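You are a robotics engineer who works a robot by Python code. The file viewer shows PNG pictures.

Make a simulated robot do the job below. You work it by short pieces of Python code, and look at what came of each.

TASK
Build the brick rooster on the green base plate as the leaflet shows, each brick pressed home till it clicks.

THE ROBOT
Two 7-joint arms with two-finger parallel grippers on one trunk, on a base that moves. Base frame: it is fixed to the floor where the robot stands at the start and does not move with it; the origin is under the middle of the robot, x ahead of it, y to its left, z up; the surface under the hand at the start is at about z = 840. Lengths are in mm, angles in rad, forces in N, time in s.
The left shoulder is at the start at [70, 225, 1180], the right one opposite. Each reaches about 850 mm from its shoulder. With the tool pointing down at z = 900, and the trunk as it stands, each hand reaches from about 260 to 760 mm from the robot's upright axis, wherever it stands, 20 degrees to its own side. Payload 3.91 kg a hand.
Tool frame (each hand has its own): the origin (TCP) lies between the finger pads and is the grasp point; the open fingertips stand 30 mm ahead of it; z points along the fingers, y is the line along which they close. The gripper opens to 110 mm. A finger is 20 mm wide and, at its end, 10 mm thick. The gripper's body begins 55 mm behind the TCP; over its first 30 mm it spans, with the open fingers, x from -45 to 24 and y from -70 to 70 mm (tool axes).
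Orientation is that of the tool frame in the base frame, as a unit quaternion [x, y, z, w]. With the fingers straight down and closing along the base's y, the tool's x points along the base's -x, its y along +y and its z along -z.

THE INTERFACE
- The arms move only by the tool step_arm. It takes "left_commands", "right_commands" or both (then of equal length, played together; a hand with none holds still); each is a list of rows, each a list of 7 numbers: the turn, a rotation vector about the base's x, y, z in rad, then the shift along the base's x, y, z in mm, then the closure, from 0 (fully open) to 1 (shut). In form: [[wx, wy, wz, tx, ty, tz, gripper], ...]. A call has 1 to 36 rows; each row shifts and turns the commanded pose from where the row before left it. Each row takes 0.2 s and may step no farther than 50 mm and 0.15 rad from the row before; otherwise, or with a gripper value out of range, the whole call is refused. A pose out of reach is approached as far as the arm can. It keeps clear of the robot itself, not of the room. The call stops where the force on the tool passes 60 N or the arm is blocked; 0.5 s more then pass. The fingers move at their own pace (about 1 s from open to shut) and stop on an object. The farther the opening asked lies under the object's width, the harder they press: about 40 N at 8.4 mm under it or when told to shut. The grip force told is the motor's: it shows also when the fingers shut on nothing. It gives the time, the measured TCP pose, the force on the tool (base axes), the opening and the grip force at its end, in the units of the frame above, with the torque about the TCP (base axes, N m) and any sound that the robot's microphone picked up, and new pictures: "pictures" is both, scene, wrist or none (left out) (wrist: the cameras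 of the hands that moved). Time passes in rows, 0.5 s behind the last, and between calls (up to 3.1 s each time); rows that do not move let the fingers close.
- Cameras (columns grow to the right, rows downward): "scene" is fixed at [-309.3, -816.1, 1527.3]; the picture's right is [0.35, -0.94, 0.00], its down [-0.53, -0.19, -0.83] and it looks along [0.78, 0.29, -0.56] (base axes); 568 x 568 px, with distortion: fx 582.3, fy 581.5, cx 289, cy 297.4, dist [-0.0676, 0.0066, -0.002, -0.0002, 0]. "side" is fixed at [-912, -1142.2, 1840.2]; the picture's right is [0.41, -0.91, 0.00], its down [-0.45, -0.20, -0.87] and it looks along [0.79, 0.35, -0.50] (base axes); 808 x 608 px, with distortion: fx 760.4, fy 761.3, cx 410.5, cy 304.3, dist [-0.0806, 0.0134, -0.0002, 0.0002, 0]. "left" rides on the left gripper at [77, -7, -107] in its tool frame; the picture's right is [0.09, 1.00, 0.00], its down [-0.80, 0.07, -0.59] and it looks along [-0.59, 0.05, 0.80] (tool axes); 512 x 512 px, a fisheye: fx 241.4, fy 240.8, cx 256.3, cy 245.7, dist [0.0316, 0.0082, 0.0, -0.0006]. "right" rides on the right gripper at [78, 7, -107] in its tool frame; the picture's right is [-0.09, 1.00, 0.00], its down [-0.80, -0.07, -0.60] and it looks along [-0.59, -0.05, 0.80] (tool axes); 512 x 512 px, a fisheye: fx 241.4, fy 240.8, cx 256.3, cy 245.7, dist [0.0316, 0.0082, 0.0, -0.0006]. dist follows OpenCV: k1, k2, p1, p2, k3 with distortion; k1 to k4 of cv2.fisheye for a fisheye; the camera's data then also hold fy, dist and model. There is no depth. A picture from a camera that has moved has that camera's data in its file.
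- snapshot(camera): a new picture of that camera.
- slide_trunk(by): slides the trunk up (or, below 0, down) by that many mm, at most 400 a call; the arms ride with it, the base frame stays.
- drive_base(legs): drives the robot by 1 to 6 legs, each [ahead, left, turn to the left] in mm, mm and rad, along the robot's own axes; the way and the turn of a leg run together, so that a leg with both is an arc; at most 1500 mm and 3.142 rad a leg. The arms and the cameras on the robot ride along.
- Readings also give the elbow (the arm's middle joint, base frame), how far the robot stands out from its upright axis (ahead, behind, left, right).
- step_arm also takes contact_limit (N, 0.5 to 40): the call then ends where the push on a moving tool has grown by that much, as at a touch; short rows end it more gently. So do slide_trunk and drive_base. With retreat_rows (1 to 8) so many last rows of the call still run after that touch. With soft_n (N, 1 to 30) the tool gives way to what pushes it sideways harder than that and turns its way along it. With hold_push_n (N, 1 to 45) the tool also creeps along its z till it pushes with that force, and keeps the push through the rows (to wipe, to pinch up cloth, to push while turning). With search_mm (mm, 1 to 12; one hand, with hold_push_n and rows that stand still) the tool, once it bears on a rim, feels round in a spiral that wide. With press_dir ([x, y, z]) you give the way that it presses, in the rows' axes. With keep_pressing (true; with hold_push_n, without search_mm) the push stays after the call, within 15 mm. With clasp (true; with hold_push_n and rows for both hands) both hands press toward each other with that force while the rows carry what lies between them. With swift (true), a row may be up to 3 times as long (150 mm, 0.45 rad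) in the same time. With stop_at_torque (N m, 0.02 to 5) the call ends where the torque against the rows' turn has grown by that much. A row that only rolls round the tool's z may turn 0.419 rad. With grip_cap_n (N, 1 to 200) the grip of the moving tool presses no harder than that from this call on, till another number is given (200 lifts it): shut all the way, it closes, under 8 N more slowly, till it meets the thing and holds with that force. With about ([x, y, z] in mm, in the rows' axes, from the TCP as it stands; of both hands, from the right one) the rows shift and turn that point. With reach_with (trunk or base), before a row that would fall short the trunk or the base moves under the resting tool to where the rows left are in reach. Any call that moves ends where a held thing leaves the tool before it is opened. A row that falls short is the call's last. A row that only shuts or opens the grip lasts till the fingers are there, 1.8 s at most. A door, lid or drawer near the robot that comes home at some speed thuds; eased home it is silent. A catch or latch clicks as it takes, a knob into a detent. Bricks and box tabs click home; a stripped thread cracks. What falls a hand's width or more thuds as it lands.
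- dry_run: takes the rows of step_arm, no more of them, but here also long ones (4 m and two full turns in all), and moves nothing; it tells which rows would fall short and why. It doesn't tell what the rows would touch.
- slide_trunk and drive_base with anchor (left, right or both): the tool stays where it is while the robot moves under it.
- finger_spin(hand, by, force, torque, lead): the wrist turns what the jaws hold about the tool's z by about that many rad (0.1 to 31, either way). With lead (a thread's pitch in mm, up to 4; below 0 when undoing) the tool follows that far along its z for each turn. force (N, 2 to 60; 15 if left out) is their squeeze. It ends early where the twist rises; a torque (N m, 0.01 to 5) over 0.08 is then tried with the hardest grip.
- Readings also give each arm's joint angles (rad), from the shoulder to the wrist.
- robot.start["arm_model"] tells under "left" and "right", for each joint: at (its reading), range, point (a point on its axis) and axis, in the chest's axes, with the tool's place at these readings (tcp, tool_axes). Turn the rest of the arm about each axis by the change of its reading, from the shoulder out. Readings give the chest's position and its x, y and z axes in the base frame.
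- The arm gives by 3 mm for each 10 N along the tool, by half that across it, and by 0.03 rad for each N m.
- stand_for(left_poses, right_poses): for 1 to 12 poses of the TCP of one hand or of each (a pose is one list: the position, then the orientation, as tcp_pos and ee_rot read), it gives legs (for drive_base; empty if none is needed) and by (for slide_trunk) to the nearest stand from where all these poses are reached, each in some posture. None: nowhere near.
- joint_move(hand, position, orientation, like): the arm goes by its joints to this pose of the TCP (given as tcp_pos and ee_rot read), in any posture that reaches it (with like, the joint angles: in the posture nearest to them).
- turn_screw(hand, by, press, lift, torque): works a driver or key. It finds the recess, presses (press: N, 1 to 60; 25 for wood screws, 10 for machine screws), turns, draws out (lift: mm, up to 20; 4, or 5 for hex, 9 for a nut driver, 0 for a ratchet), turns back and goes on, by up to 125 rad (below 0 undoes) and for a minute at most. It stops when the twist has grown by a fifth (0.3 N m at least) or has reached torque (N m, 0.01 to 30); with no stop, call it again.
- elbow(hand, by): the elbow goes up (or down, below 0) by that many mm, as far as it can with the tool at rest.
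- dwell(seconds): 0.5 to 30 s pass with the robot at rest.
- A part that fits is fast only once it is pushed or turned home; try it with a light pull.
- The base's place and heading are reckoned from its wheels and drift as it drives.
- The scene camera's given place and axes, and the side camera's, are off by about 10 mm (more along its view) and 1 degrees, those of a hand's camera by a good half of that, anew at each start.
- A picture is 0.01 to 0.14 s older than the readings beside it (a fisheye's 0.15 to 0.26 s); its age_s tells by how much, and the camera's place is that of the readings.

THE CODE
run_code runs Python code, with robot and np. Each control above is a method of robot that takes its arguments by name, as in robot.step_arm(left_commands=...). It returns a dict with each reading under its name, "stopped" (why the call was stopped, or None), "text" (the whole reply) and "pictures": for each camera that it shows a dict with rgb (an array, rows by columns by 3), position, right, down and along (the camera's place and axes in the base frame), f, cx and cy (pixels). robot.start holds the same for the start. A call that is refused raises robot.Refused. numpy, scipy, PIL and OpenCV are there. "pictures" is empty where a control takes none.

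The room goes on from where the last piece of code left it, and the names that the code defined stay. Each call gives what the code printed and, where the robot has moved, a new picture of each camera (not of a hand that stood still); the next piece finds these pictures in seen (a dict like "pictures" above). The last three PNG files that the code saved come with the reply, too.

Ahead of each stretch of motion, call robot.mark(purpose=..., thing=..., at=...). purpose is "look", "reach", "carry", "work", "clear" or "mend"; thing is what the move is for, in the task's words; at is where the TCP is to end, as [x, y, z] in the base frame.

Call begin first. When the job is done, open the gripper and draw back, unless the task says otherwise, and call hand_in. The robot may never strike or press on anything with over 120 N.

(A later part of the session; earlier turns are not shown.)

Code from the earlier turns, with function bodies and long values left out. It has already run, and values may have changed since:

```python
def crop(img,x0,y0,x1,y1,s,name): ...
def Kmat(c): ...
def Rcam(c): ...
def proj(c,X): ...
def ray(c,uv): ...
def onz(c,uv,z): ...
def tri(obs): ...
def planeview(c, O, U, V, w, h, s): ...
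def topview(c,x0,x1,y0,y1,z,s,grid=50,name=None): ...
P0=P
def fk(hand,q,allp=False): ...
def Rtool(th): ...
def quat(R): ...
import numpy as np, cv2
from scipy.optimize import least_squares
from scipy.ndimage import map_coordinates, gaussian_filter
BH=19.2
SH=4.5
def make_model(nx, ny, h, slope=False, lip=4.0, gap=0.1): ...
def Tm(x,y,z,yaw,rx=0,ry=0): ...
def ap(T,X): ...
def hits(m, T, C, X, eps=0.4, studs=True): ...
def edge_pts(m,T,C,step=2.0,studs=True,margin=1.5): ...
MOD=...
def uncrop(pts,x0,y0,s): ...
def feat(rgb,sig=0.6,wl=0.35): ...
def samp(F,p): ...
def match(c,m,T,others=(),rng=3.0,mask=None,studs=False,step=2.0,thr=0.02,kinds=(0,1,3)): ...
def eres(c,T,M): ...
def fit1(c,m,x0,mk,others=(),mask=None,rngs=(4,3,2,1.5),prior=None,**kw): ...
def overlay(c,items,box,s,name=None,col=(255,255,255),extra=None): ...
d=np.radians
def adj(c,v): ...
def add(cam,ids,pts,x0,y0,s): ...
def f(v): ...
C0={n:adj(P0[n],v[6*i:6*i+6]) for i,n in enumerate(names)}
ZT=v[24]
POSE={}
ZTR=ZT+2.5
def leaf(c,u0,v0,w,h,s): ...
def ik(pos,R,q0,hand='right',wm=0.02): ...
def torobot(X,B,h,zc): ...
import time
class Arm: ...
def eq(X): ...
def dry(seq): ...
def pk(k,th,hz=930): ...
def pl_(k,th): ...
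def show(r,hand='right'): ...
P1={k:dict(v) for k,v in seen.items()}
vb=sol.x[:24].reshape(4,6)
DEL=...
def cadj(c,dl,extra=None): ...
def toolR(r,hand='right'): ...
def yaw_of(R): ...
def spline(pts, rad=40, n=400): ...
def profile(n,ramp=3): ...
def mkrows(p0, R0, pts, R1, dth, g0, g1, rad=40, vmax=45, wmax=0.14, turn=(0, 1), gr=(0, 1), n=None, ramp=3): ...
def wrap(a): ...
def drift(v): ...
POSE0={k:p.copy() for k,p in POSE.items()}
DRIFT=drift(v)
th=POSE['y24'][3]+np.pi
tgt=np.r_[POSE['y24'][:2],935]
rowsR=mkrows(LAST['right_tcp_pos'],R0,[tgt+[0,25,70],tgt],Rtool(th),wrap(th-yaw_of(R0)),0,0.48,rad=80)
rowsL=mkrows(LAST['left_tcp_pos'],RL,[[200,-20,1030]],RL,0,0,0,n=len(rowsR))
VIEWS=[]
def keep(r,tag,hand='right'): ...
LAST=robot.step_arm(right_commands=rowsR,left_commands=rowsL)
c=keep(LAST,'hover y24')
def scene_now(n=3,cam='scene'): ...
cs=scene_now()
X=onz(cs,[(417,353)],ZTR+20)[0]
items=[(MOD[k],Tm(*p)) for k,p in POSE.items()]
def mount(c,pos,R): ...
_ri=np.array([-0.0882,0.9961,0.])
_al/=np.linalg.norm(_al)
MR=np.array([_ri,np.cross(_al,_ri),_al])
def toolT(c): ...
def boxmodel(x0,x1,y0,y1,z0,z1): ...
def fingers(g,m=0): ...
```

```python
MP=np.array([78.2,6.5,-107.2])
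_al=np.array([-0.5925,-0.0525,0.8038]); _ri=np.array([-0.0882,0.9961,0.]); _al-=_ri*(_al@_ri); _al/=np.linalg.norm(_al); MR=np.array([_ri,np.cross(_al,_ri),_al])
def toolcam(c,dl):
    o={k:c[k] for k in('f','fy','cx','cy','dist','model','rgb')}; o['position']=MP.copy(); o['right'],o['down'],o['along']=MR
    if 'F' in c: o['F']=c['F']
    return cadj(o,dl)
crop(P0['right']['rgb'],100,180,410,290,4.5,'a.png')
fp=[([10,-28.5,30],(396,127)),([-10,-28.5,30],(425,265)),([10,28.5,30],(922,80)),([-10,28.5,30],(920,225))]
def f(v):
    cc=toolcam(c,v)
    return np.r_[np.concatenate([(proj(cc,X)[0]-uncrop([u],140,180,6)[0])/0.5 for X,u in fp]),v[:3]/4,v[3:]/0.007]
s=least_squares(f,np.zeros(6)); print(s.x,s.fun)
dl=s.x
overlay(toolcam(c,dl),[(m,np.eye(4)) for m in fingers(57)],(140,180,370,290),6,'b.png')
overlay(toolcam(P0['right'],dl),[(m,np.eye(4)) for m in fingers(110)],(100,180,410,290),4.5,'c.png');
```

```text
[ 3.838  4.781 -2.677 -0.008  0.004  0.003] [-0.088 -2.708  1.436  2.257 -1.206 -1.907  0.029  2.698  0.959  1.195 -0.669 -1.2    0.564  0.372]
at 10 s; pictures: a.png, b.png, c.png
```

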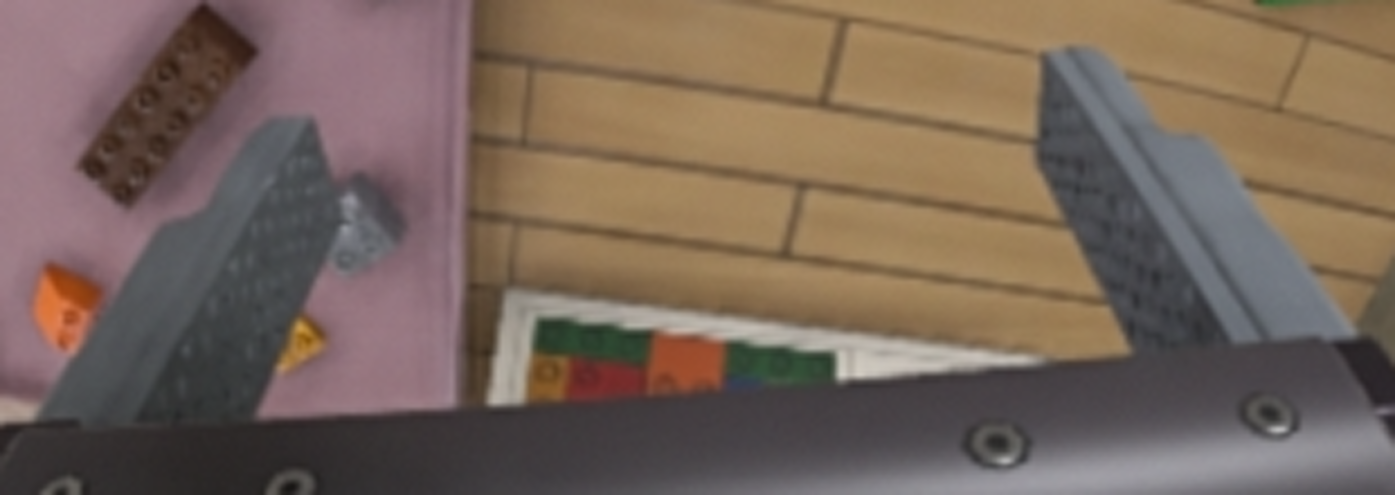

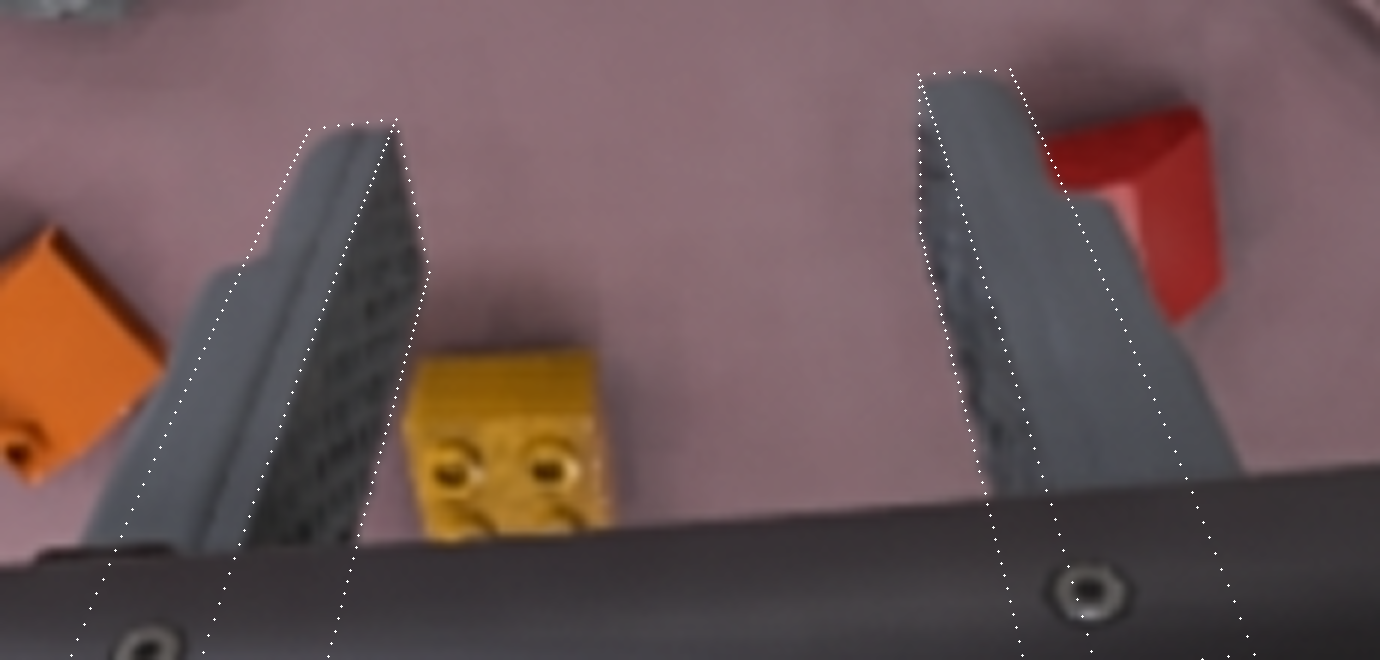

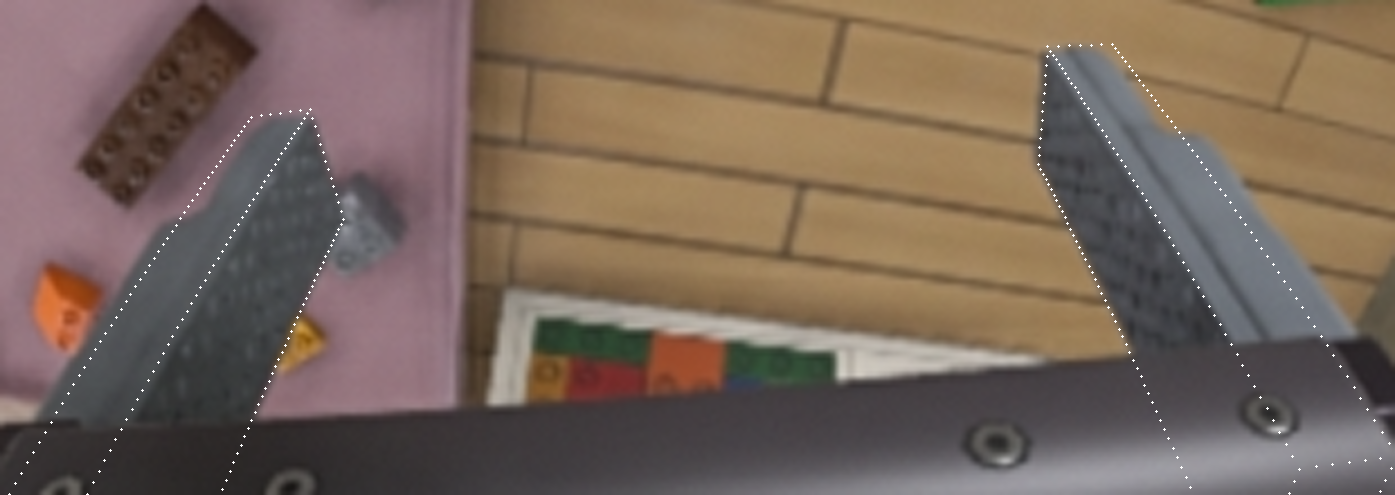

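```python
from scipy.sparse import lil_matrix
def body_mask(hand):
    m=np.zeros((512,512),np.uint8)
    poly=[(0,512),(60,330),(95,270),(255,261),(412,250),(425,300),(470,370),(512,512)] if hand=='right' else [(0,512),(40,380),(70,285),(88,258),(255,275),(440,280),(470,330),(512,512)]
    cv2.fillPoly(m,[np.array(poly)],1)
    yy,xx=np.mgrid[:512,:512]; m[np.hypot(xx-256.3,yy-245.7)>272]=1
    return m
def grip_mask(c,hand='right',fing=True,dil=3):
    m=body_mask(hand)
    if fing and hand=='right':
        tc=toolcam(c,DEL['right']); g=c['gap']; f=np.zeros_like(m)
        for sgn in(1,-1):
            for (ya,yb,za,zb) in [(g/2,g/2+10,0,30),(g/2,g/2+15,-55,4)]:
                X=[[x,sgn*y,z] for x in(-10,10) for y in(ya,yb) for z in np.linspace(za,zb,4)]
                cv2.fillConvexPoly(f,cv2.convexHull(proj(tc,X).round().astype(np.int32)),1)
        m|=cv2.dilate(f,np.ones((2*dil+1,2*dil+1),np.uint8))
    if hand=='left':
        cv2.fillPoly(m,[np.array([(95,270),(160,188),(184,188),(184,230),(155,280)]),np.array([(338,203),(365,200),(430,285),(360,290),(338,245)])],1)
    return m>0
def finger_match(c,dl,rg=2):
    tc=toolcam(c,dl); out=[]
    for m in fingers(c['gap']):
        M=match(tc,m,np.eye(4),(),rg,body_mask('right')>0,step=2.5)
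        sel=(np.abs(np.abs(M['P'][:,1])-c['gap']/2)<0.01)|((M['P'][:,2]>29.99)&(np.abs(M['P'][:,1])<c['gap']/2+5))
        out.append({k:v[sel] for k,v in M.items()})
    c['F']=tc['F']
    return {k:np.concatenate([o[k] for o in out]) for k in out[0]}
class Par:
    def __init__(s): s.v={}; s.mu={}; s.sd={}
    def add(s,k,v,sd,mu=None): s.v[k]=np.array(v,float).ravel(); s.sd[k]=np.ones(len(s.v[k]))*np.array(sd,float); s.mu[k]=s.v[k].copy() if mu is None else np.ones(len(s.v[k]))*np.array(mu,float)
def solve(par,blocks,it=6,fs=0.4):
    keys=[k for k in par.v if any(k in b[0] for b in blocks)]; ix={}; n=0
    for k in keys: ix[k]=np.arange(n,n+len(par.v[k])); n+=len(par.v[k])
    for _ in range(it):
        H=np.zeros((n,n)); g=np.zeros(n); cost=0
        for ks,fn,sig in blocks:
            r0=fn(par.v); J=[]
            for k in ks:
                for i in range(len(par.v[k])):
                    par.v[k][i]+=1e-5; J.append((fn(par.v)-r0)/1e-5); par.v[k][i]-=1e-5
            J=np.array(J).T; w=1/np.sqrt(1+(r0/fs)**2)/sig**2; ii=np.concatenate([ix[k] for k in ks])
            H[np.ix_(ii,ii)]+=J.T@(J*w[:,None]); g[ii]+=J.T@(w*r0); cost+=(w*r0**2).sum()
        for k in keys: H[ix[k],ix[k]]+=1/par.sd[k]**2; g[ix[k]]+=(par.v[k]-par.mu[k])/par.sd[k]**2
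        dx=-np.linalg.solve(H,g)
        for k in keys: par.v[k]+=dx[ix[k]]
    Cv=np.linalg.inv(H); return {k:np.sqrt(np.diag(Cv)[ix[k]]) for k in keys},cost
def xf(c,T):
    o=dict(c); o['position']=ap(T,c['position'])
    for a in('right','down','along'): o[a]=T[:3,:3]@c[a]
    return o
PAR=Par()
PAR.add('right',dl,[4]*3+[0.007]*3,0); PAR.add('left',DEL['left'],[4]*3+[0.007]*3,0); PAR.add('scene',vb[2],[8]*3+[0.012]*3,0)
PAR.add('drift',[-1.7,8.1,0.016],[15,15,0.03],0); PAR.add('ztr',[ZTR],10); PAR.add('zt',[ZT],10); PAR.add('fing',[0,0],[0.5,0.4])
for k,p in POSE.items(): PAR.add(k,[p[0],p[1],p[3]],[50,50,1])
T=DRIFT@Tm(*POSE0['y24']); PAR.add('y24_0',[T[0,3],T[1,3],POSE0['y24'][3]+0.016],[50,50,1])
PAR.v['o22'][:]+=[-2.9,0,d(8.7)]; PAR.v['yp'][:2]+=[4,1]
MOD['yp']=make_model(3,2,4.8); MOD['plate']=make_model(8,4,4.8); MOD['y24_0']=MOD['y24']
tray=[k for k in POSE if k!='plate']
def VW(c,cam,objs,pre=False,gap=None):
    c=c if 'cam' in c else dict(c); c['cam']=cam; c['objs']=list(objs); c['pre']=pre
    if gap: c['gap']=gap
    c['F']=feat(c['rgb']); c['id']='j%d'%len(BAV); PAR.add(c['id'],np.zeros(6),[0.5]*3+[0.0015]*3 if cam!='scene' else [0.01]*3+[1e-5]*3); BAV.append(c); return c
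BAV=[]
old=[k if k!='y24' else 'y24_0' for k in tray]
VW(P0['right'],'right',old+['plate'],True,110); VW(P0['left'],'left',['plate'],True,110); VW(P0['scene'],'scene',[k for k in old if k!='o22']+['plate'],True)
VW(P1['right'],'right',old+['plate'],False,110); VW(P1['left'],'left',['plate'],False,110)
VW(c,'right',['y24','gB','osB','rs'])
sc=dict(P0['scene']); sc['rgb']=cs['rgb']; VW(sc,'scene',['y24'],True)
cl2=dict(robot.snapshot(camera='left')['pictures']['left']); VW(cl2,'left',['plate'],False,110)
def camof(c,v):
    o=adj(c,v['scene']) if c['cam']=='scene' else cadj(c,v[c['cam']],v[c['id']])
    return xf(o,drift(v['drift'])) if c['pre'] else o
def camkeys(c): return [c['cam']]+([c['id']] if c['cam']!='scene' else [])+(['drift'] if c['pre'] else [])
def objT(k,v): return Tm(v[k][0],v[k][1],v['zt' if k.startswith('plate') else 'ztr'][0],v[k][2])
def run_ba(rgs=(3,2,1.5),extra=()):
    for rg in rgs:
        blocks=[(['zt','ztr'],lambda v:np.array([(v['ztr'][0]-v['zt'][0]-2.5)/5]),0.3)]+list(extra); info=[]
        for c in BAV:
            cc=camof(c,PAR.v); mask=None if c['cam']=='scene' else grip_mask(c,c['cam'])
            for k in c['objs']:
                oth=[(MOD[j],objT(j,PAR.v)) for j in c['objs'] if j!=k and np.linalg.norm(PAR.v[j][:2]-PAR.v[k][:2])<110]
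                M=match(cc,MOD[k],objT(k,PAR.v),oth,rg,mask,step=2.5)
                if M is None or len(M['P'])<8: continue
                blocks.append((camkeys(c)+[k,'zt' if k.startswith('plate') else 'ztr'],(lambda v,c=c,k=k,M=M:eres(camof(c,v),objT(k,v),M)),0.8)); info.append((c['id'],k,blocks[-1]))
            if c['cam']=='right' and c['gap']>40:
                M=finger_match(c,PAR.v['right'],min(rg,2))
                def fr(v,c=c,M=M):
                    M2=dict(M); Pp=M['P'].copy(); Pp[:,2]+=v['fing'][0]*(Pp[:,2]>29.9); Pp[:,0]*=1+v['fing'][1]/10; M2['P']=Pp
                    return eres(toolcam(c,v['right']),np.eye(4),M2)
                blocks.append((['right','fing'],fr,0.8)); info.append((c['id'],'fing',blocks[-1]))
        sd,cost=solve(PAR,blocks,3); DEL['right']=PAR.v['right'].copy(); DEL['left']=PAR.v['left'].copy()
    for k in('right','left','scene','drift','zt','ztr','fing'): print(k,PAR.v[k].round(4).tolist(),sd[k].round(3))
    for c in BAV: print(c['id'],c['cam'],PAR.v[c['id']][:3].round(2),(PAR.v[c['id']][3:]*1000).round(1),[(k,round(float(np.sqrt(np.mean(b[1](PAR.v)**2))),2)) for i,k,b in info if i==c['id']])
    return sd
t0=time.time(); sd=run_ba((4,3,2,1.5)); print(time.time()-t0)
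for k in POSE: print(k,PAR.v[k][:2].round(1),np.degrees(PAR.v[k][2]).round(1),sd[k].round(2))
def viewitems(c): return [(MOD[k],objT(k,PAR.v)) for k in c['objs']]
overlay(camof(BAV[5],PAR.v),viewitems(BAV[5]),(110,130,360,290),5,'a.png')
overlay(camof(BAV[2],PAR.v),viewitems(BAV[2]),(215,290,515,470),4.5,'b.png');
```

```text
right [3.1321, 6.4322, -3.2077, 0.0022, 0.0087, 0.0126] [0.312 0.445 0.499 0.002 0.002 0.002]
left [3.9132, 0.2908, 11.7741, -0.0085, 0.0088, 0.0018] [1.553 1.891 1.663 0.004 0.004 0.003]
scene [3.6692, -5.165, -3.9865, -0.0044, 0.0131, -0.0124] [1.591 2.397 1.914 0.001 0.002 0.003]
drift [-6.2772, 14.2247, 0.0186] [0.918 0.885 0.002]
zt [826.9394] [0.98]
ztr [831.8563] [0.866]
fing [-0.0985, -0.4242] [0.491 0.112]
j0 right [ 0.25  0.75 -0.4 ] [1.3 0.  1. ] [('y24_0', 0.46), ('brown', 0.27), ('osA', 0.42), ('osB', 0.44), ('teal', 0.33), ('o22', 0.57), ('b23', 0.36), ('gA', 0.12), ('gB', 0.2), ('yp', 0.49), ('blk', 0.26), ('rs', 0.3), ('r22', 0.29), ('b24', 0.25), ('plate', 0.33), ('fing', 0.16)]
j1 left [-0.28 -0.71 -0.01] [-2.3  1.  -1.4] [('plate', 0.25)]
j2 scene [0. 0. 0.] [0. 0. 0.] [('y24_0', 0.47), ('brown', 0.24), ('osA', 0.4), ('osB', 0.42), ('teal', 0.37), ('b23', 0.3), ('gA', 0.18), ('gB', 0.25), ('yp', 0.43), ('blk', 0.37), ('rs', 0.38), ('r22', 0.29), ('b24', 0.36), ('plate', 0.41)]
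j3 right [-0.07  0.05  0.92] [1.4 0.  0.1] [('y24_0', 0.31), ('brown', 0.26), ('osA', 0.4), ('osB', 0.36), ('teal', 0.34), ('o22', 0.3), ('b23', 0.34), ('gA', 0.19), ('gB', 0.26), ('yp', 0.43), ('plate', 0.35), ('fing', 0.3)]
j4 left [0.15 0.26 0.28] [ 1.2 -1.3  0.4] [('plate', 0.23)]
j5 right [ 0.38 -0.89 -0.33] [-1.9 -0.4 -1.8] [('y24', 0.47), ('gB', 0.32), ('osB', 0.59), ('rs', 0.43), ('fing', 0.26)]
j6 scene [0. 0. 0.] [0. 0. 0.] [('y24', 0.45)]
j7 left [-0.45  0.55 -0.41] [1.6 2.3 1.2] [('plate', 0.22)]
7.721020460128784
y24 [ 513.7 -755.2] -64.9 [0.64 0.64 0.01]
brown [ 508.8 -663. ] -52.8 [0.61 0.62 0.01]
osA [ 338.6 -537.4] -2.5 [0.74 0.8  0.01]
osB [ 604.8 -759.9] -119.6 [0.64 0.65 0.02]
teal [ 446.4 -548.2] -39.2 [0.67 0.67 0.01]
o22 [ 285.2 -536.8] -13.4 [0.83 0.9  0.02]
b23 [ 389.  -609.2] -36.2 [0.65 0.72 0.01]
gA [ 574.6 -591.4] 26.6 [0.71 0.67 0.03]
gB [ 620.6 -845.5] 15.7 [0.68 0.65 0.02]
yp [ 628.  -649.6] 28.5 [0.7  0.66 0.02]
blk [ 370.  -744.6] 30.1 [0.68 0.78 0.02]
rs [ 439.6 -852.5] -141.9 [0.73 0.71 0.02]
r22 [ 356.6 -687.2] -10.7 [0.67 0.78 0.01]
b24 [ 287.6 -689.4] -104.3 [0.69 0.88 0.01]
plate [ 461.  -137.3] -82.7 [1.21 0.95 0.  ]
at 10 s; pictures: a.png, b.png
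```

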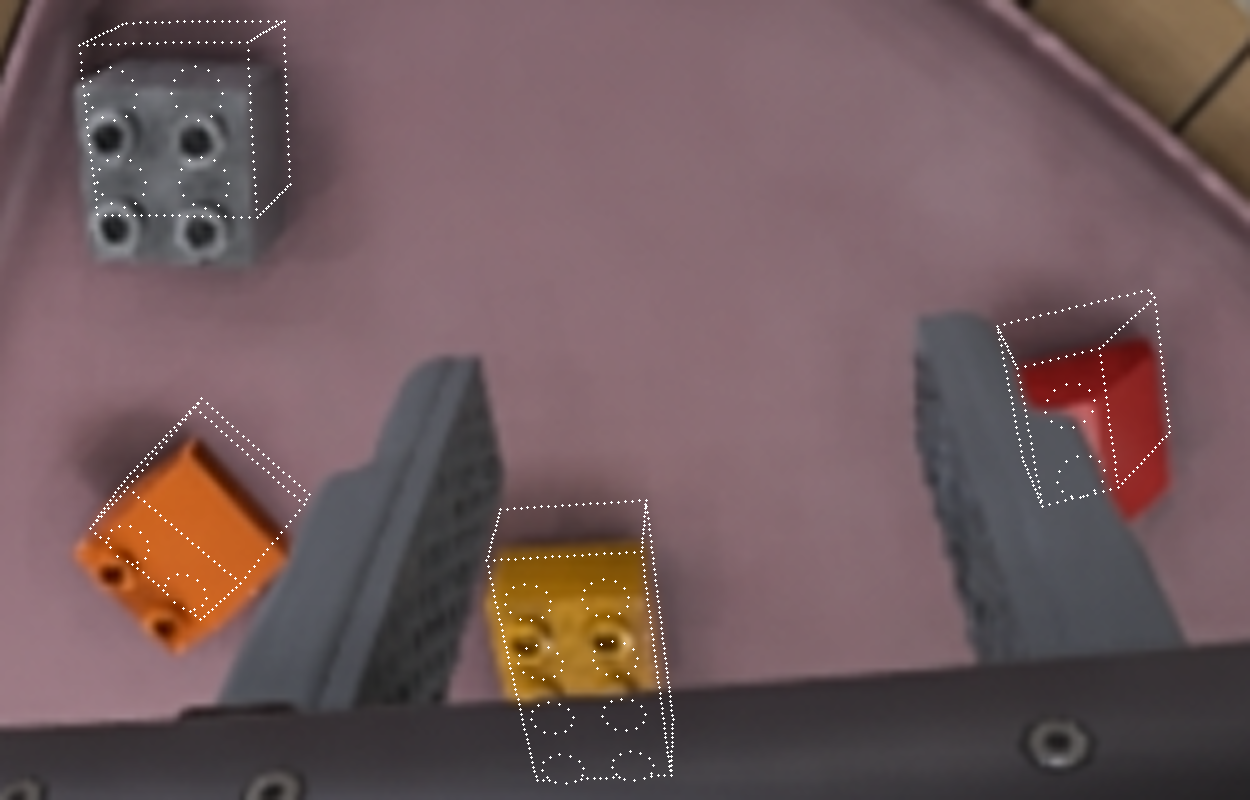

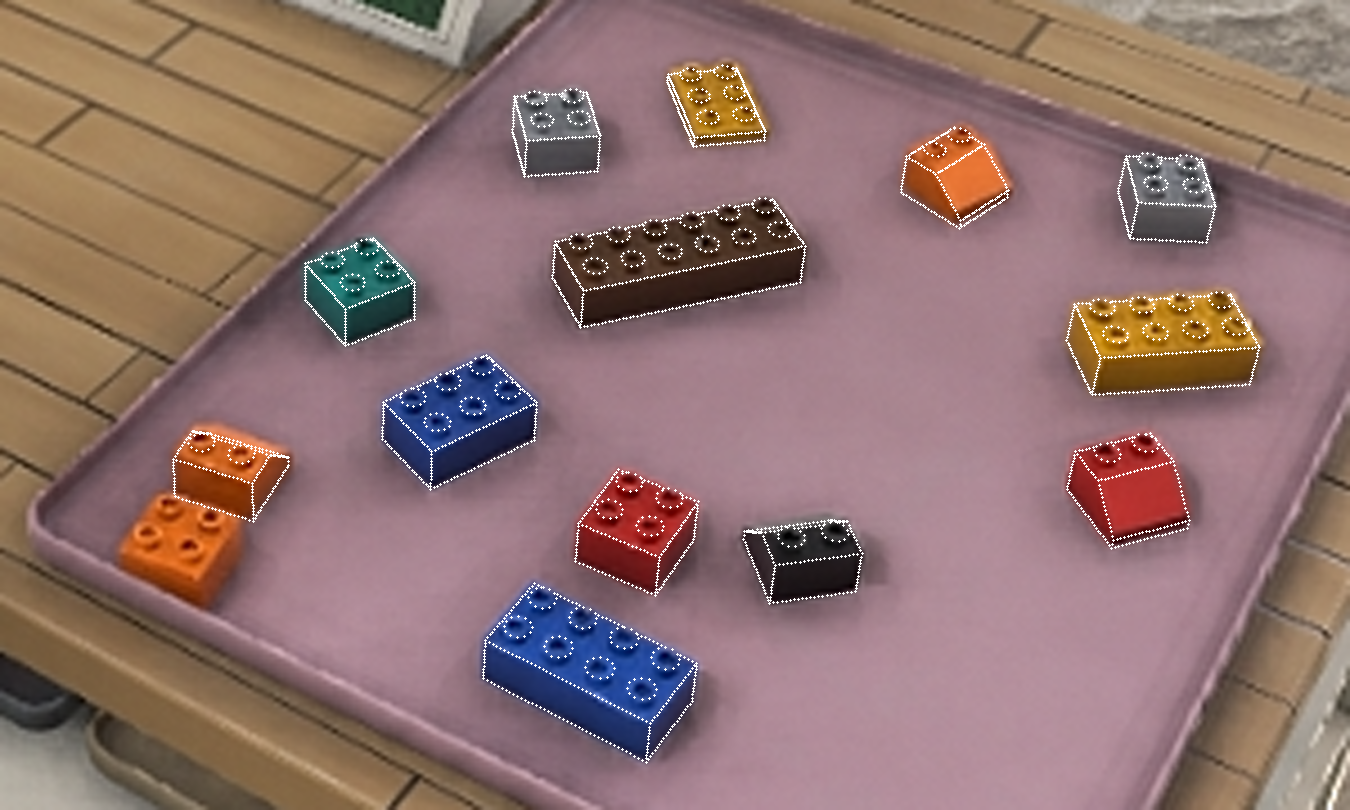

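```python
def feat(rgb,sig=0.5,wl=0.8):
    a=rgb.astype(np.float64); L=a.mean(2,keepdims=True); Lb=gaussian_filter(L[...,0],12)[...,None]+40
    f=np.concatenate([a-L,wl*L],2)/Lb
    return np.stack([gaussian_filter(f[...,i],sig) for i in range(4)],2)
def coarse(cc,m,T,mask=None,others=(),R=10,st=1.0):
    if 'F' not in cc: cc['F']=feat(cc['rgb'])
    Pl,Dl,K=edge_pts(m,T,cc['position'],step=2.5,studs=False); X=ap(T,Pl); D=Dl@T[:3,:3].T; vis=~hits(m,T,cc['position'],X)
    for m2,T2 in others: vis&=~hits(m2,T2,cc['position'],X)
    X=X[vis];D=D[vis]; best=(-1,0,0)
    p=proj(cc,X); t=proj(cc,X+.5*D)-p; t/=np.linalg.norm(t,axis=1)[:,None]; n=np.c_[-t[:,1],t[:,0]]
    Jx=proj(cc,X+[1,0,0])-p; Jy=proj(cc,X+[0,1,0])-p
    for dx in np.arange(-R,R+.1,st):
        for dy in np.arange(-R,R+.1,st):
            q=p+Jx*dx+Jy*dy; g=np.sqrt(np.linalg.norm(samp(cc['F'],q+n)-samp(cc['F'],q-n),axis=1))
            if mask is not None:
                ok=~mask[np.clip(q[:,1].round().astype(int),0,511),np.clip(q[:,0].round().astype(int),0,511)]; sc_=g[ok].sum()/(ok.sum()+5)
            else: sc_=g.mean()
            if sc_>best[0]: best=(sc_,dx,dy)
    return best
for b in BAV: b['F']=feat(b['rgb'])
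# hand-picked anchors in the close view (stud centres)
anch=[('gB',(8,8),(112,137)),('gB',(8,-8),(200,141)),('gB',(-8,8),(118,229)),('gB',(-8,-8),(203,231))]
cc=camof(BAV[5],PAR.v); T=objT('gB',PAR.v); S=proj(cc,ap(T,np.c_[MOD['gB']['studs'],np.full(4,BH+SH)]))
Uv=uncrop([a[2] for a in anch],110,130,5); Uv=Uv[[np.argmin(np.linalg.norm(Uv-(s_+[0,8]),axis=1)) for s_ in S]]
Ty=objT('y24',PAR.v); Sy=np.array([[24,8,BH+SH],[24,-8,BH+SH]]); Uy=uncrop([(529,641),(609,640)],110,130,5); print(proj(cc,ap(Ty,Sy)),Uy)
ex=[(camkeys(BAV[5])+['gB','y24','ztr'],lambda v:np.r_[(proj(camof(BAV[5],v),ap(objT('gB',v),np.c_[MOD['gB']['studs'],np.full(4,BH+SH)]))-Uv).ravel(),(proj(camof(BAV[5],v),ap(objT('y24',v),Sy))-Uy).ravel()],0.1)]
ob=BAV[5]['objs']; BAV[5]['objs']=[]
PAR.v['osB'][2]=d(-125)
sd=run_ba((3,2,2),ex); BAV[5]['objs']=ob; print()
sd=run_ba((3,2,1.5))
for k in POSE: print(k,PAR.v[k][:2].round(1),np.degrees(PAR.v[k][2]).round(1),sd[k].round(2))
overlay(camof(BAV[5],PAR.v),viewitems(BAV[5]),(110,130,360,290),5,'a.png');
```

```text
[[215.143 250.073]
 [230.678 249.229]] [[215.4 257.8]
 [231.4 257.6]]
right [3.2854, 6.836, -3.4727, 0.0048, 0.0075, 0.0103] [0.289 0.419 0.471 0.002 0.002 0.001]
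left [-7.1807, 3.9901, 6.871, 0.002, 0.0099, 0.0084] [1.513 1.846 1.623 0.004 0.004 0.003]
scene [17.4998, 3.834, -5.4922, -0.0072, 0.0155, -0.0128] [1.457 2.265 1.771 0.001 0.002 0.003]
drift [-2.7691, 11.659, 0.0174] [0.876 0.827 0.002]
zt [836.4543] [0.934]
ztr [841.8572] [0.782]
fing [0.0489, -0.3147] [0.491 0.093]
j0 right [ 0.16  0.43 -0.03] [ 0.9 -0.3  0.3] [('y24_0', 0.17), ('brown', 0.24), ('osA', 0.29), ('osB', 0.37), ('teal', 0.22), ('o22', 0.43), ('b23', 0.31), ('gA', 0.24), ('gB', 0.28), ('yp', 0.28), ('blk', 0.26), ('rs', 0.4), ('r22', 0.3), ('b24', 0.17), ('plate', 0.35), ('fing', 0.17)]
j1 left [-0.23 -0.43  0.05] [-1.5  0.8 -0.7] [('plate', 0.4)]
j2 scene [0. 0. 0.] [0. 0. 0.] [('y24_0', 0.29), ('brown', 0.22), ('osA', 0.54), ('osB', 0.41), ('teal', 0.26), ('b23', 0.24), ('gA', 0.37), ('gB', 0.33), ('yp', 0.26), ('blk', 0.4), ('rs', 0.45), ('r22', 0.26), ('b24', 0.21), ('plate', 0.58)]
j3 right [-0.42 -0.02 -0.01] [ 0.2  0.6 -0.9] [('y24_0', 0.52), ('brown', 0.29), ('osA', 0.37), ('osB', 0.47), ('teal', 0.35), ('o22', 0.38), ('b23', 0.18), ('gA', 0.27), ('gB', 0.4), ('yp', 0.18), ('plate', 0.34), ('fing', 0.2)]
j4 left [-0.01  0.32 -0.02] [1.5 0.3 0.4] [('plate', 0.29)]
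j5 right [ 0.42 -0.49  0.1 ] [-1.1 -0.5 -0.1] [('fing', 0.41)]
j6 scene [0. 0. 0.] [0. 0. 0.] [('y24', 0.26)]
j7 left [ 0.01  0.17 -0.07] [0.4 0.8 0.3] [('plate', 0.57)]

right [3.4819, 6.8114, -3.4667, 0.0044, 0.0064, 0.0107] [0.282 0.417 0.47  0.002 0.002 0.001]
left [-6.0907, 2.8351, 6.6206, -0.0018, 0.0074, 0.0066] [1.503 1.846 1.607 0.004 0.004 0.003]
scene [17.094, 5.0632, -5.1766, -0.0078, 0.0154, -0.0139] [1.457 2.243 1.734 0.001 0.001 0.003]
drift [-2.4263, 12.2182, 0.0166] [0.878 0.823 0.002]
zt [836.8556] [0.923]
ztr [842.0506] [0.789]
fing [0.0432, -0.3063] [0.491 0.092]
j0 right [0.16 0.51 0.09] [ 1.2 -0.5  0.6] [('y24_0', 0.16), ('brown', 0.22), ('osA', 0.2), ('osB', 0.25), ('teal', 0.2), ('o22', 0.35), ('b23', 0.24), ('gA', 0.17), ('gB', 0.23), ('yp', 0.24), ('blk', 0.23), ('rs', 0.31), ('r22', 0.27), ('b24', 0.17), ('plate', 0.31), ('fing', 0.16)]
j1 left [-0.23 -0.52  0.1 ] [-1.8  0.8 -0.8] [('plate', 0.23)]
j2 scene [0. 0. 0.] [0. 0. 0.] [('y24_0', 0.24), ('brown', 0.18), ('osA', 0.46), ('osB', 0.36), ('teal', 0.24), ('b23', 0.21), ('gA', 0.21), ('gB', 0.18), ('yp', 0.25), ('blk', 0.36), ('rs', 0.36), ('r22', 0.21), ('b24', 0.2), ('plate', 0.37)]
j3 right [-0.34  0.2   0.11] [ 0.8  0.3 -1.1] [('y24_0', 0.37), ('brown', 0.19), ('osA', 0.31), ('osB', 0.36), ('teal', 0.27), ('o22', 0.32), ('b23', 0.16), ('gA', 0.2), ('gB', 0.31), ('yp', 0.17), ('plate', 0.29), ('fing', 0.2)]
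j4 left [-0.02  0.31 -0.03] [1.5 0.3 0.3] [('plate', 0.25)]
j5 right [ 0.42 -0.76 -0.14] [-1.6 -1.2 -0. ] [('y24', 0.26), ('gB', 0.22), ('osB', 0.36), ('rs', 0.25), ('fing', 0.3)]
j6 scene [0. 0. 0.] [0. 0. 0.] [('y24', 0.2)]
j7 left [-0.06  0.23 -0.13] [0.7 0.8 0.5] [('plate', 0.24)]
y24 [ 512.  -751.6] -65.4 [0.6  0.57 0.01]
brown [ 508.2 -661.3] -52.7 [0.57 0.55 0.  ]
osA [ 342.6 -538.4] -7.2 [0.68 0.7  0.01]
osB [ 604.5 -756.9] -126.2 [0.59 0.57 0.01]
teal [ 447.2 -548.6] -39.0 [0.63 0.59 0.01]
o22 [ 293.4 -538.7] -4.6 [0.72 0.79 0.02]
b23 [ 391.  -608.2] -35.8 [0.61 0.64 0.01]
gA [ 572.5 -591.2] 26.1 [0.66 0.59 0.02]
gB [ 616.8 -840.7] 14.2 [0.61 0.55 0.01]
yp [ 626.4 -649.6] 27.9 [0.63 0.58 0.01]
blk [ 372.3 -740.6] 30.0 [0.63 0.7  0.02]
rs [ 440.1 -846.7] -142.1 [0.68 0.6  0.02]
r22 [ 359.  -684.4] -10.7 [0.62 0.69 0.01]
b24 [ 291.4 -686.2] -104.4 [0.64 0.79 0.01]
plate [ 462.1 -147.1] -82.9 [1.12 0.85 0.  ]
at 10 s; pictures: a.png
```

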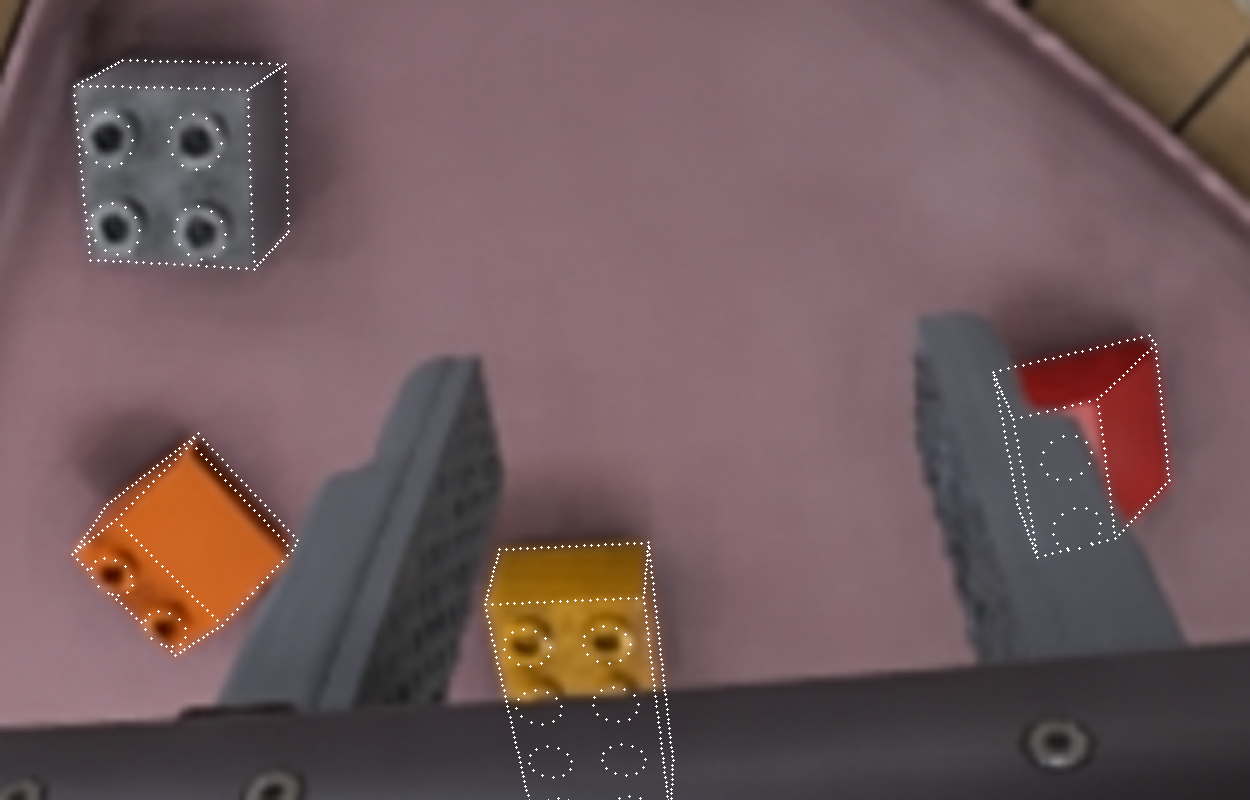

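```python
def cur(): return np.array(LAST['right_tcp_pos']),toolR(LAST)
GR=[0.48]
def go(pts,th,g=None,dth=None,check=True,R1=None,step={},**kw):
    global LAST
    p0,R0=cur(); g=GR[0] if g is None else g
    if dth is None: dth=wrap(th-yaw_of(R0))
    rows=mkrows(p0,R0,pts,Rtool(th) if R1 is None else R1,dth,GR[0],g,**kw)
    assert len(rows)<=36,len(rows)
    if check:
        tx=robot.dry_run(right_commands=rows)['text']
        if 'every row' not in tx: print('DRY:',tx); raise RuntimeError('not in reach')
    LAST=robot.step_arm(right_commands=rows,**step); GR[0]=g
    p1,R1_=cur(); print(len(rows),'rows; err',(p1-np.array(pts[-1])).round(1),'yaw err',np.degrees(wrap(yaw_of(R1_)-th)).round(2)); show(LAST); snd(LAST)
    return LAST
def snd(r):
    for k in r:
        if k not in robot.start and k!='text' and 'joints allow' not in k: print('   ',k,':',r[k])
def look(tag,n=3):
    c=keep(LAST,tag)
    c['rgb']=np.mean([c['rgb'].astype(np.float32)]+[robot.snapshot(camera='right')['pictures']['right']['rgb'].astype(np.float32) for i in range(n-1)],0).round().astype(np.uint8)
    c['F']=feat(c['rgb']); return c
robot.mark(purpose='reach',thing='yellow 2x4 brick',at=[512,-752,880])
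v=PAR.v['y24']; th=v[2]+np.pi
go([[v[0],v[1]-12,925],[v[0],v[1],908]],th,rad=30,vmax=30)
c=look('pre y24')
cc=cadj(c,DEL['right']); print(toolT(c)[:3,3],cc['position']-toolT(c)[:3,:3]@toolcam(c,DEL['right'])['position'])
overlay(cc,[(MOD[k],objT(k,PAR.v)) for k in ('y24','brown','osB','gB','rs','yp','blk')],(110,110,380,290),5,'a.png');
```

```text
6 rows; err [ 0.3 -1.8  0.9] yaw err -0.1
t 11.9 stopped None pos [512.3, -753.4, 908.9] rot [0.841, -0.541, -0.001, 0.002] F [-0.1, -0.4, -0.6] T [0.02, -0.01, 0.0] gap 57.0 grip 0.1 q [0.424, 1.983, -1.513, 1.728, -0.492, 0.236, 0.29]
[ 512.3 -753.4  908.9] [ 512.209 -752.61   909.255]
at 12 s; pictures: scene, right, side, a.png
```

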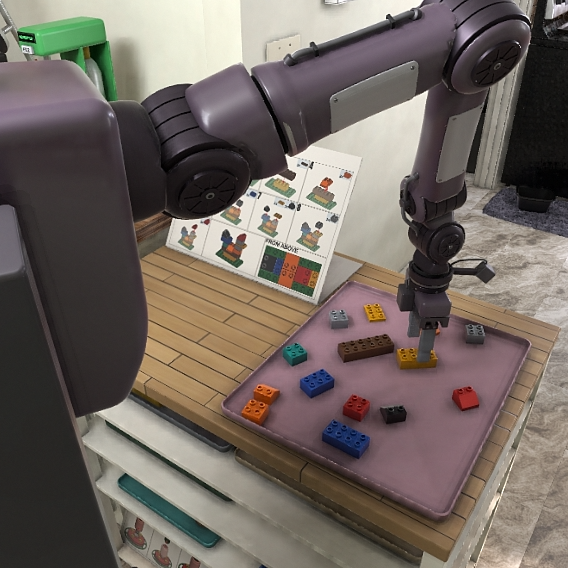

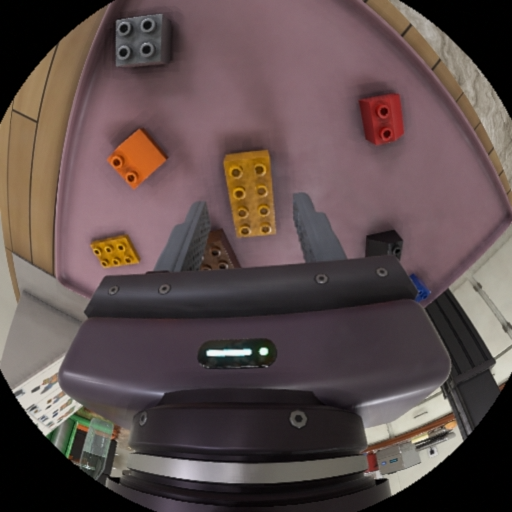

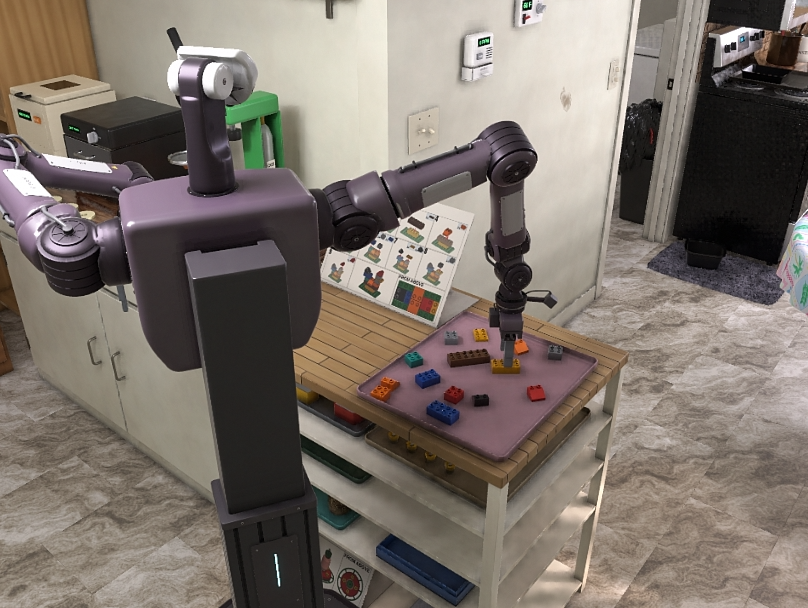

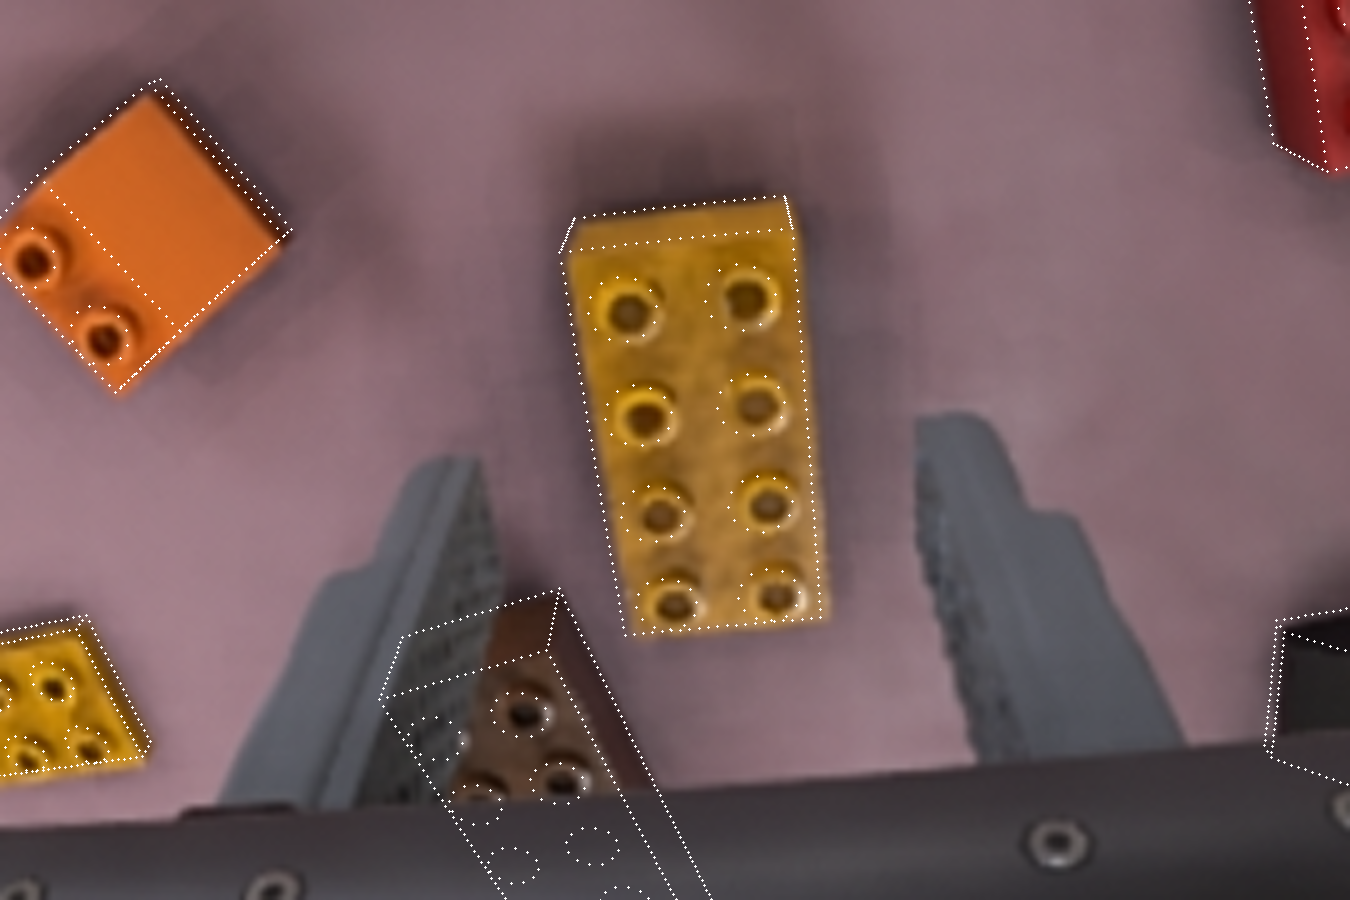

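```python
VW(c,'right',['y24','brown','osB','gB','rs','yp','blk'])
sd=run_ba((2.5,2,1.5))
cc=camof(c,PAR.v); k='y24'
mask=grip_mask(c)
def hand_fit(c,k,T0,free_z=False,others=(),rngs=(2.5,2,1.5),**kw):
    cc=cadj(c,DEL['right']); mask=grip_mask(c); yaw0=np.arctan2(T0[1,0],T0[0,0])
    if free_z: x,r,n=fit1(cc,MOD[k],[T0[0,3],T0[1,3],T0[2,3],yaw0],lambda v:Tm(*v),others,mask,rngs,**kw); return x,r,n
    x,r,n=fit1(cc,MOD[k],[T0[0,3],T0[1,3],yaw0],lambda v:Tm(v[0],v[1],T0[2,3],v[2]),others,mask,rngs,**kw); return np.array([x[0],x[1],T0[2,3],x[2]]),r,n
for k in ('y24','gB','rs','osB'):
    print(k,PAR.v[k],hand_fit(c,k,objT(k,PAR.v)),hand_fit(c,k,objT(k,PAR.v),True))
overlay(cc,viewitems(c),(100,0,420,260),4.2,'a.png');
```

```text
right [3.2835, 6.9137, -3.3419, 0.0053, 0.0075, 0.0112] [0.238 0.395 0.465 0.001 0.001 0.001]
left [-5.4746, 2.6342, 6.6167, -0.0017, 0.0083, 0.0062] [1.482 1.824 1.579 0.004 0.004 0.003]
scene [16.9089, 3.9619, -5.0905, -0.0073, 0.0154, -0.013] [1.364 2.047 1.587 0.001 0.001 0.002]
drift [-3.1922, 12.3622, 0.0168] [0.821 0.762 0.002]
zt [836.6966] [0.88]
ztr [841.8404] [0.698]
fing [0.0385, -0.3002] [0.491 0.086]
j0 right [0.14 0.61 0.29] [ 0.5 -0.8  0.7] [('y24_0', 0.16), ('brown', 0.22), ('osA', 0.2), ('osB', 0.32), ('teal', 0.19), ('o22', 0.35), ('b23', 0.24), ('gA', 0.18), ('gB', 0.24), ('yp', 0.25), ('blk', 0.21), ('rs', 0.3), ('r22', 0.26), ('b24', 0.16), ('plate', 0.31), ('fing', 0.18)]
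j1 left [-0.21 -0.61  0.12] [-2.2  0.7 -0.9] [('plate', 0.23)]
j2 scene [0. 0. 0.] [0. 0. 0.] [('y24_0', 0.24), ('brown', 0.16), ('osA', 0.45), ('osB', 0.35), ('teal', 0.23), ('b23', 0.21), ('gA', 0.21), ('gB', 0.18), ('yp', 0.25), ('blk', 0.37), ('rs', 0.38), ('r22', 0.21), ('b24', 0.19), ('plate', 0.37)]
j3 right [-0.37  0.28  0.16] [ 1.1  0.5 -0.7] [('y24_0', 0.36), ('brown', 0.2), ('osA', 0.31), ('osB', 0.35), ('teal', 0.27), ('o22', 0.32), ('b23', 0.17), ('gA', 0.2), ('gB', 0.31), ('yp', 0.19), ('plate', 0.29), ('fing', 0.22)]
j4 left [-0.05  0.34 -0.03] [1.6 0.5 0.4] [('plate', 0.25)]
j5 right [ 0.11 -0.76 -0.05] [-1.4 -0.7  0.3] [('y24', 0.26), ('gB', 0.22), ('osB', 0.4), ('rs', 0.24), ('fing', 0.27)]
j6 scene [0. 0. 0.] [0. 0. 0.] [('y24', 0.21)]
j7 left [-0.13  0.25 -0.14] [0.7 0.9 0.5] [('plate', 0.24)]
j8 right [ 0.44 -0.13 -0.34] [-1.1  0.  -1.1] [('y24', 0.18), ('brown', 0.23), ('osB', 0.38), ('gB', 0.2), ('rs', 0.41), ('yp', 0.27), ('blk', 0.32), ('fing', 0.29)]
Traceback (most recent call last):
  File "code23", line 4, in <module>
    cc=camof(c,PAR.v); k='y24'
  File "code20", line 72, in camof
    o=adj(c,v['scene']) if c['cam']=='scene' else cadj(c,v[c['cam']],v[c['id']])
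                           ~^^^^^^^
KeyError: 'cam'
at 12 s; pictures: none, as the robot has not moved
```

```python
c=BAV[-1]
cc=camof(c,PAR.v)
def hand_fit(c,k,T0,free_z=False,others=(),rngs=(2.5,2,1.5),**kw):
    cc=cadj(c,DEL['right']); mask=grip_mask(c); yaw0=np.arctan2(T0[1,0],T0[0,0])
    if free_z: x,r,n=fit1(cc,MOD[k],[T0[0,3],T0[1,3],T0[2,3],yaw0],lambda v:Tm(*v),others,mask,rngs,**kw); return x,r,n
    x,r,n=fit1(cc,MOD[k],[T0[0,3],T0[1,3],yaw0],lambda v:Tm(v[0],v[1],T0[2,3],v[2]),others,mask,rngs,**kw); return np.array([x[0],x[1],T0[2,3],x[2]]),r,n
for k in ('y24','gB','rs','osB'):
    print(k,PAR.v[k],hand_fit(c,k,objT(k,PAR.v)),hand_fit(c,k,objT(k,PAR.v),True))
overlay(cc,viewitems(c),(100,0,420,260),4.2,'a.png');
```

```text
y24 [ 511.217 -751.662   -1.131] (array([ 510.639, -751.265,  841.84 ,   -1.129]), np.float64(0.150740120147385), 125) (array([ 510.615, -751.17 ,  841.602,   -1.129]), np.float64(0.14700492436031362), 125)
gB [ 616.362 -840.665    0.242] (array([ 616.121, -840.328,  841.84 ,    0.241]), np.float64(0.18443050345429793), 106) (array([ 616.342, -840.368,  841.431,    0.241]), np.float64(0.18471772150828397), 106)
rs [ 439.437 -846.697   -2.488] (array([ 438.727, -846.542,  841.84 ,   -2.495]), np.float64(0.41201081526100747), 106) (array([ 440.749, -846.401,  845.695,   -2.507]), np.float64(0.39159145701941356), 111)
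osB [ 604.136 -756.381   -2.207] (array([ 603.942, -755.594,  841.84 ,   -2.21 ]), np.float64(0.37298364150288427), 86) (array([ 604.772, -754.757,  839.621,   -2.214]), np.float64(0.3476138966469512), 83)
at 12 s; pictures: a.png
```

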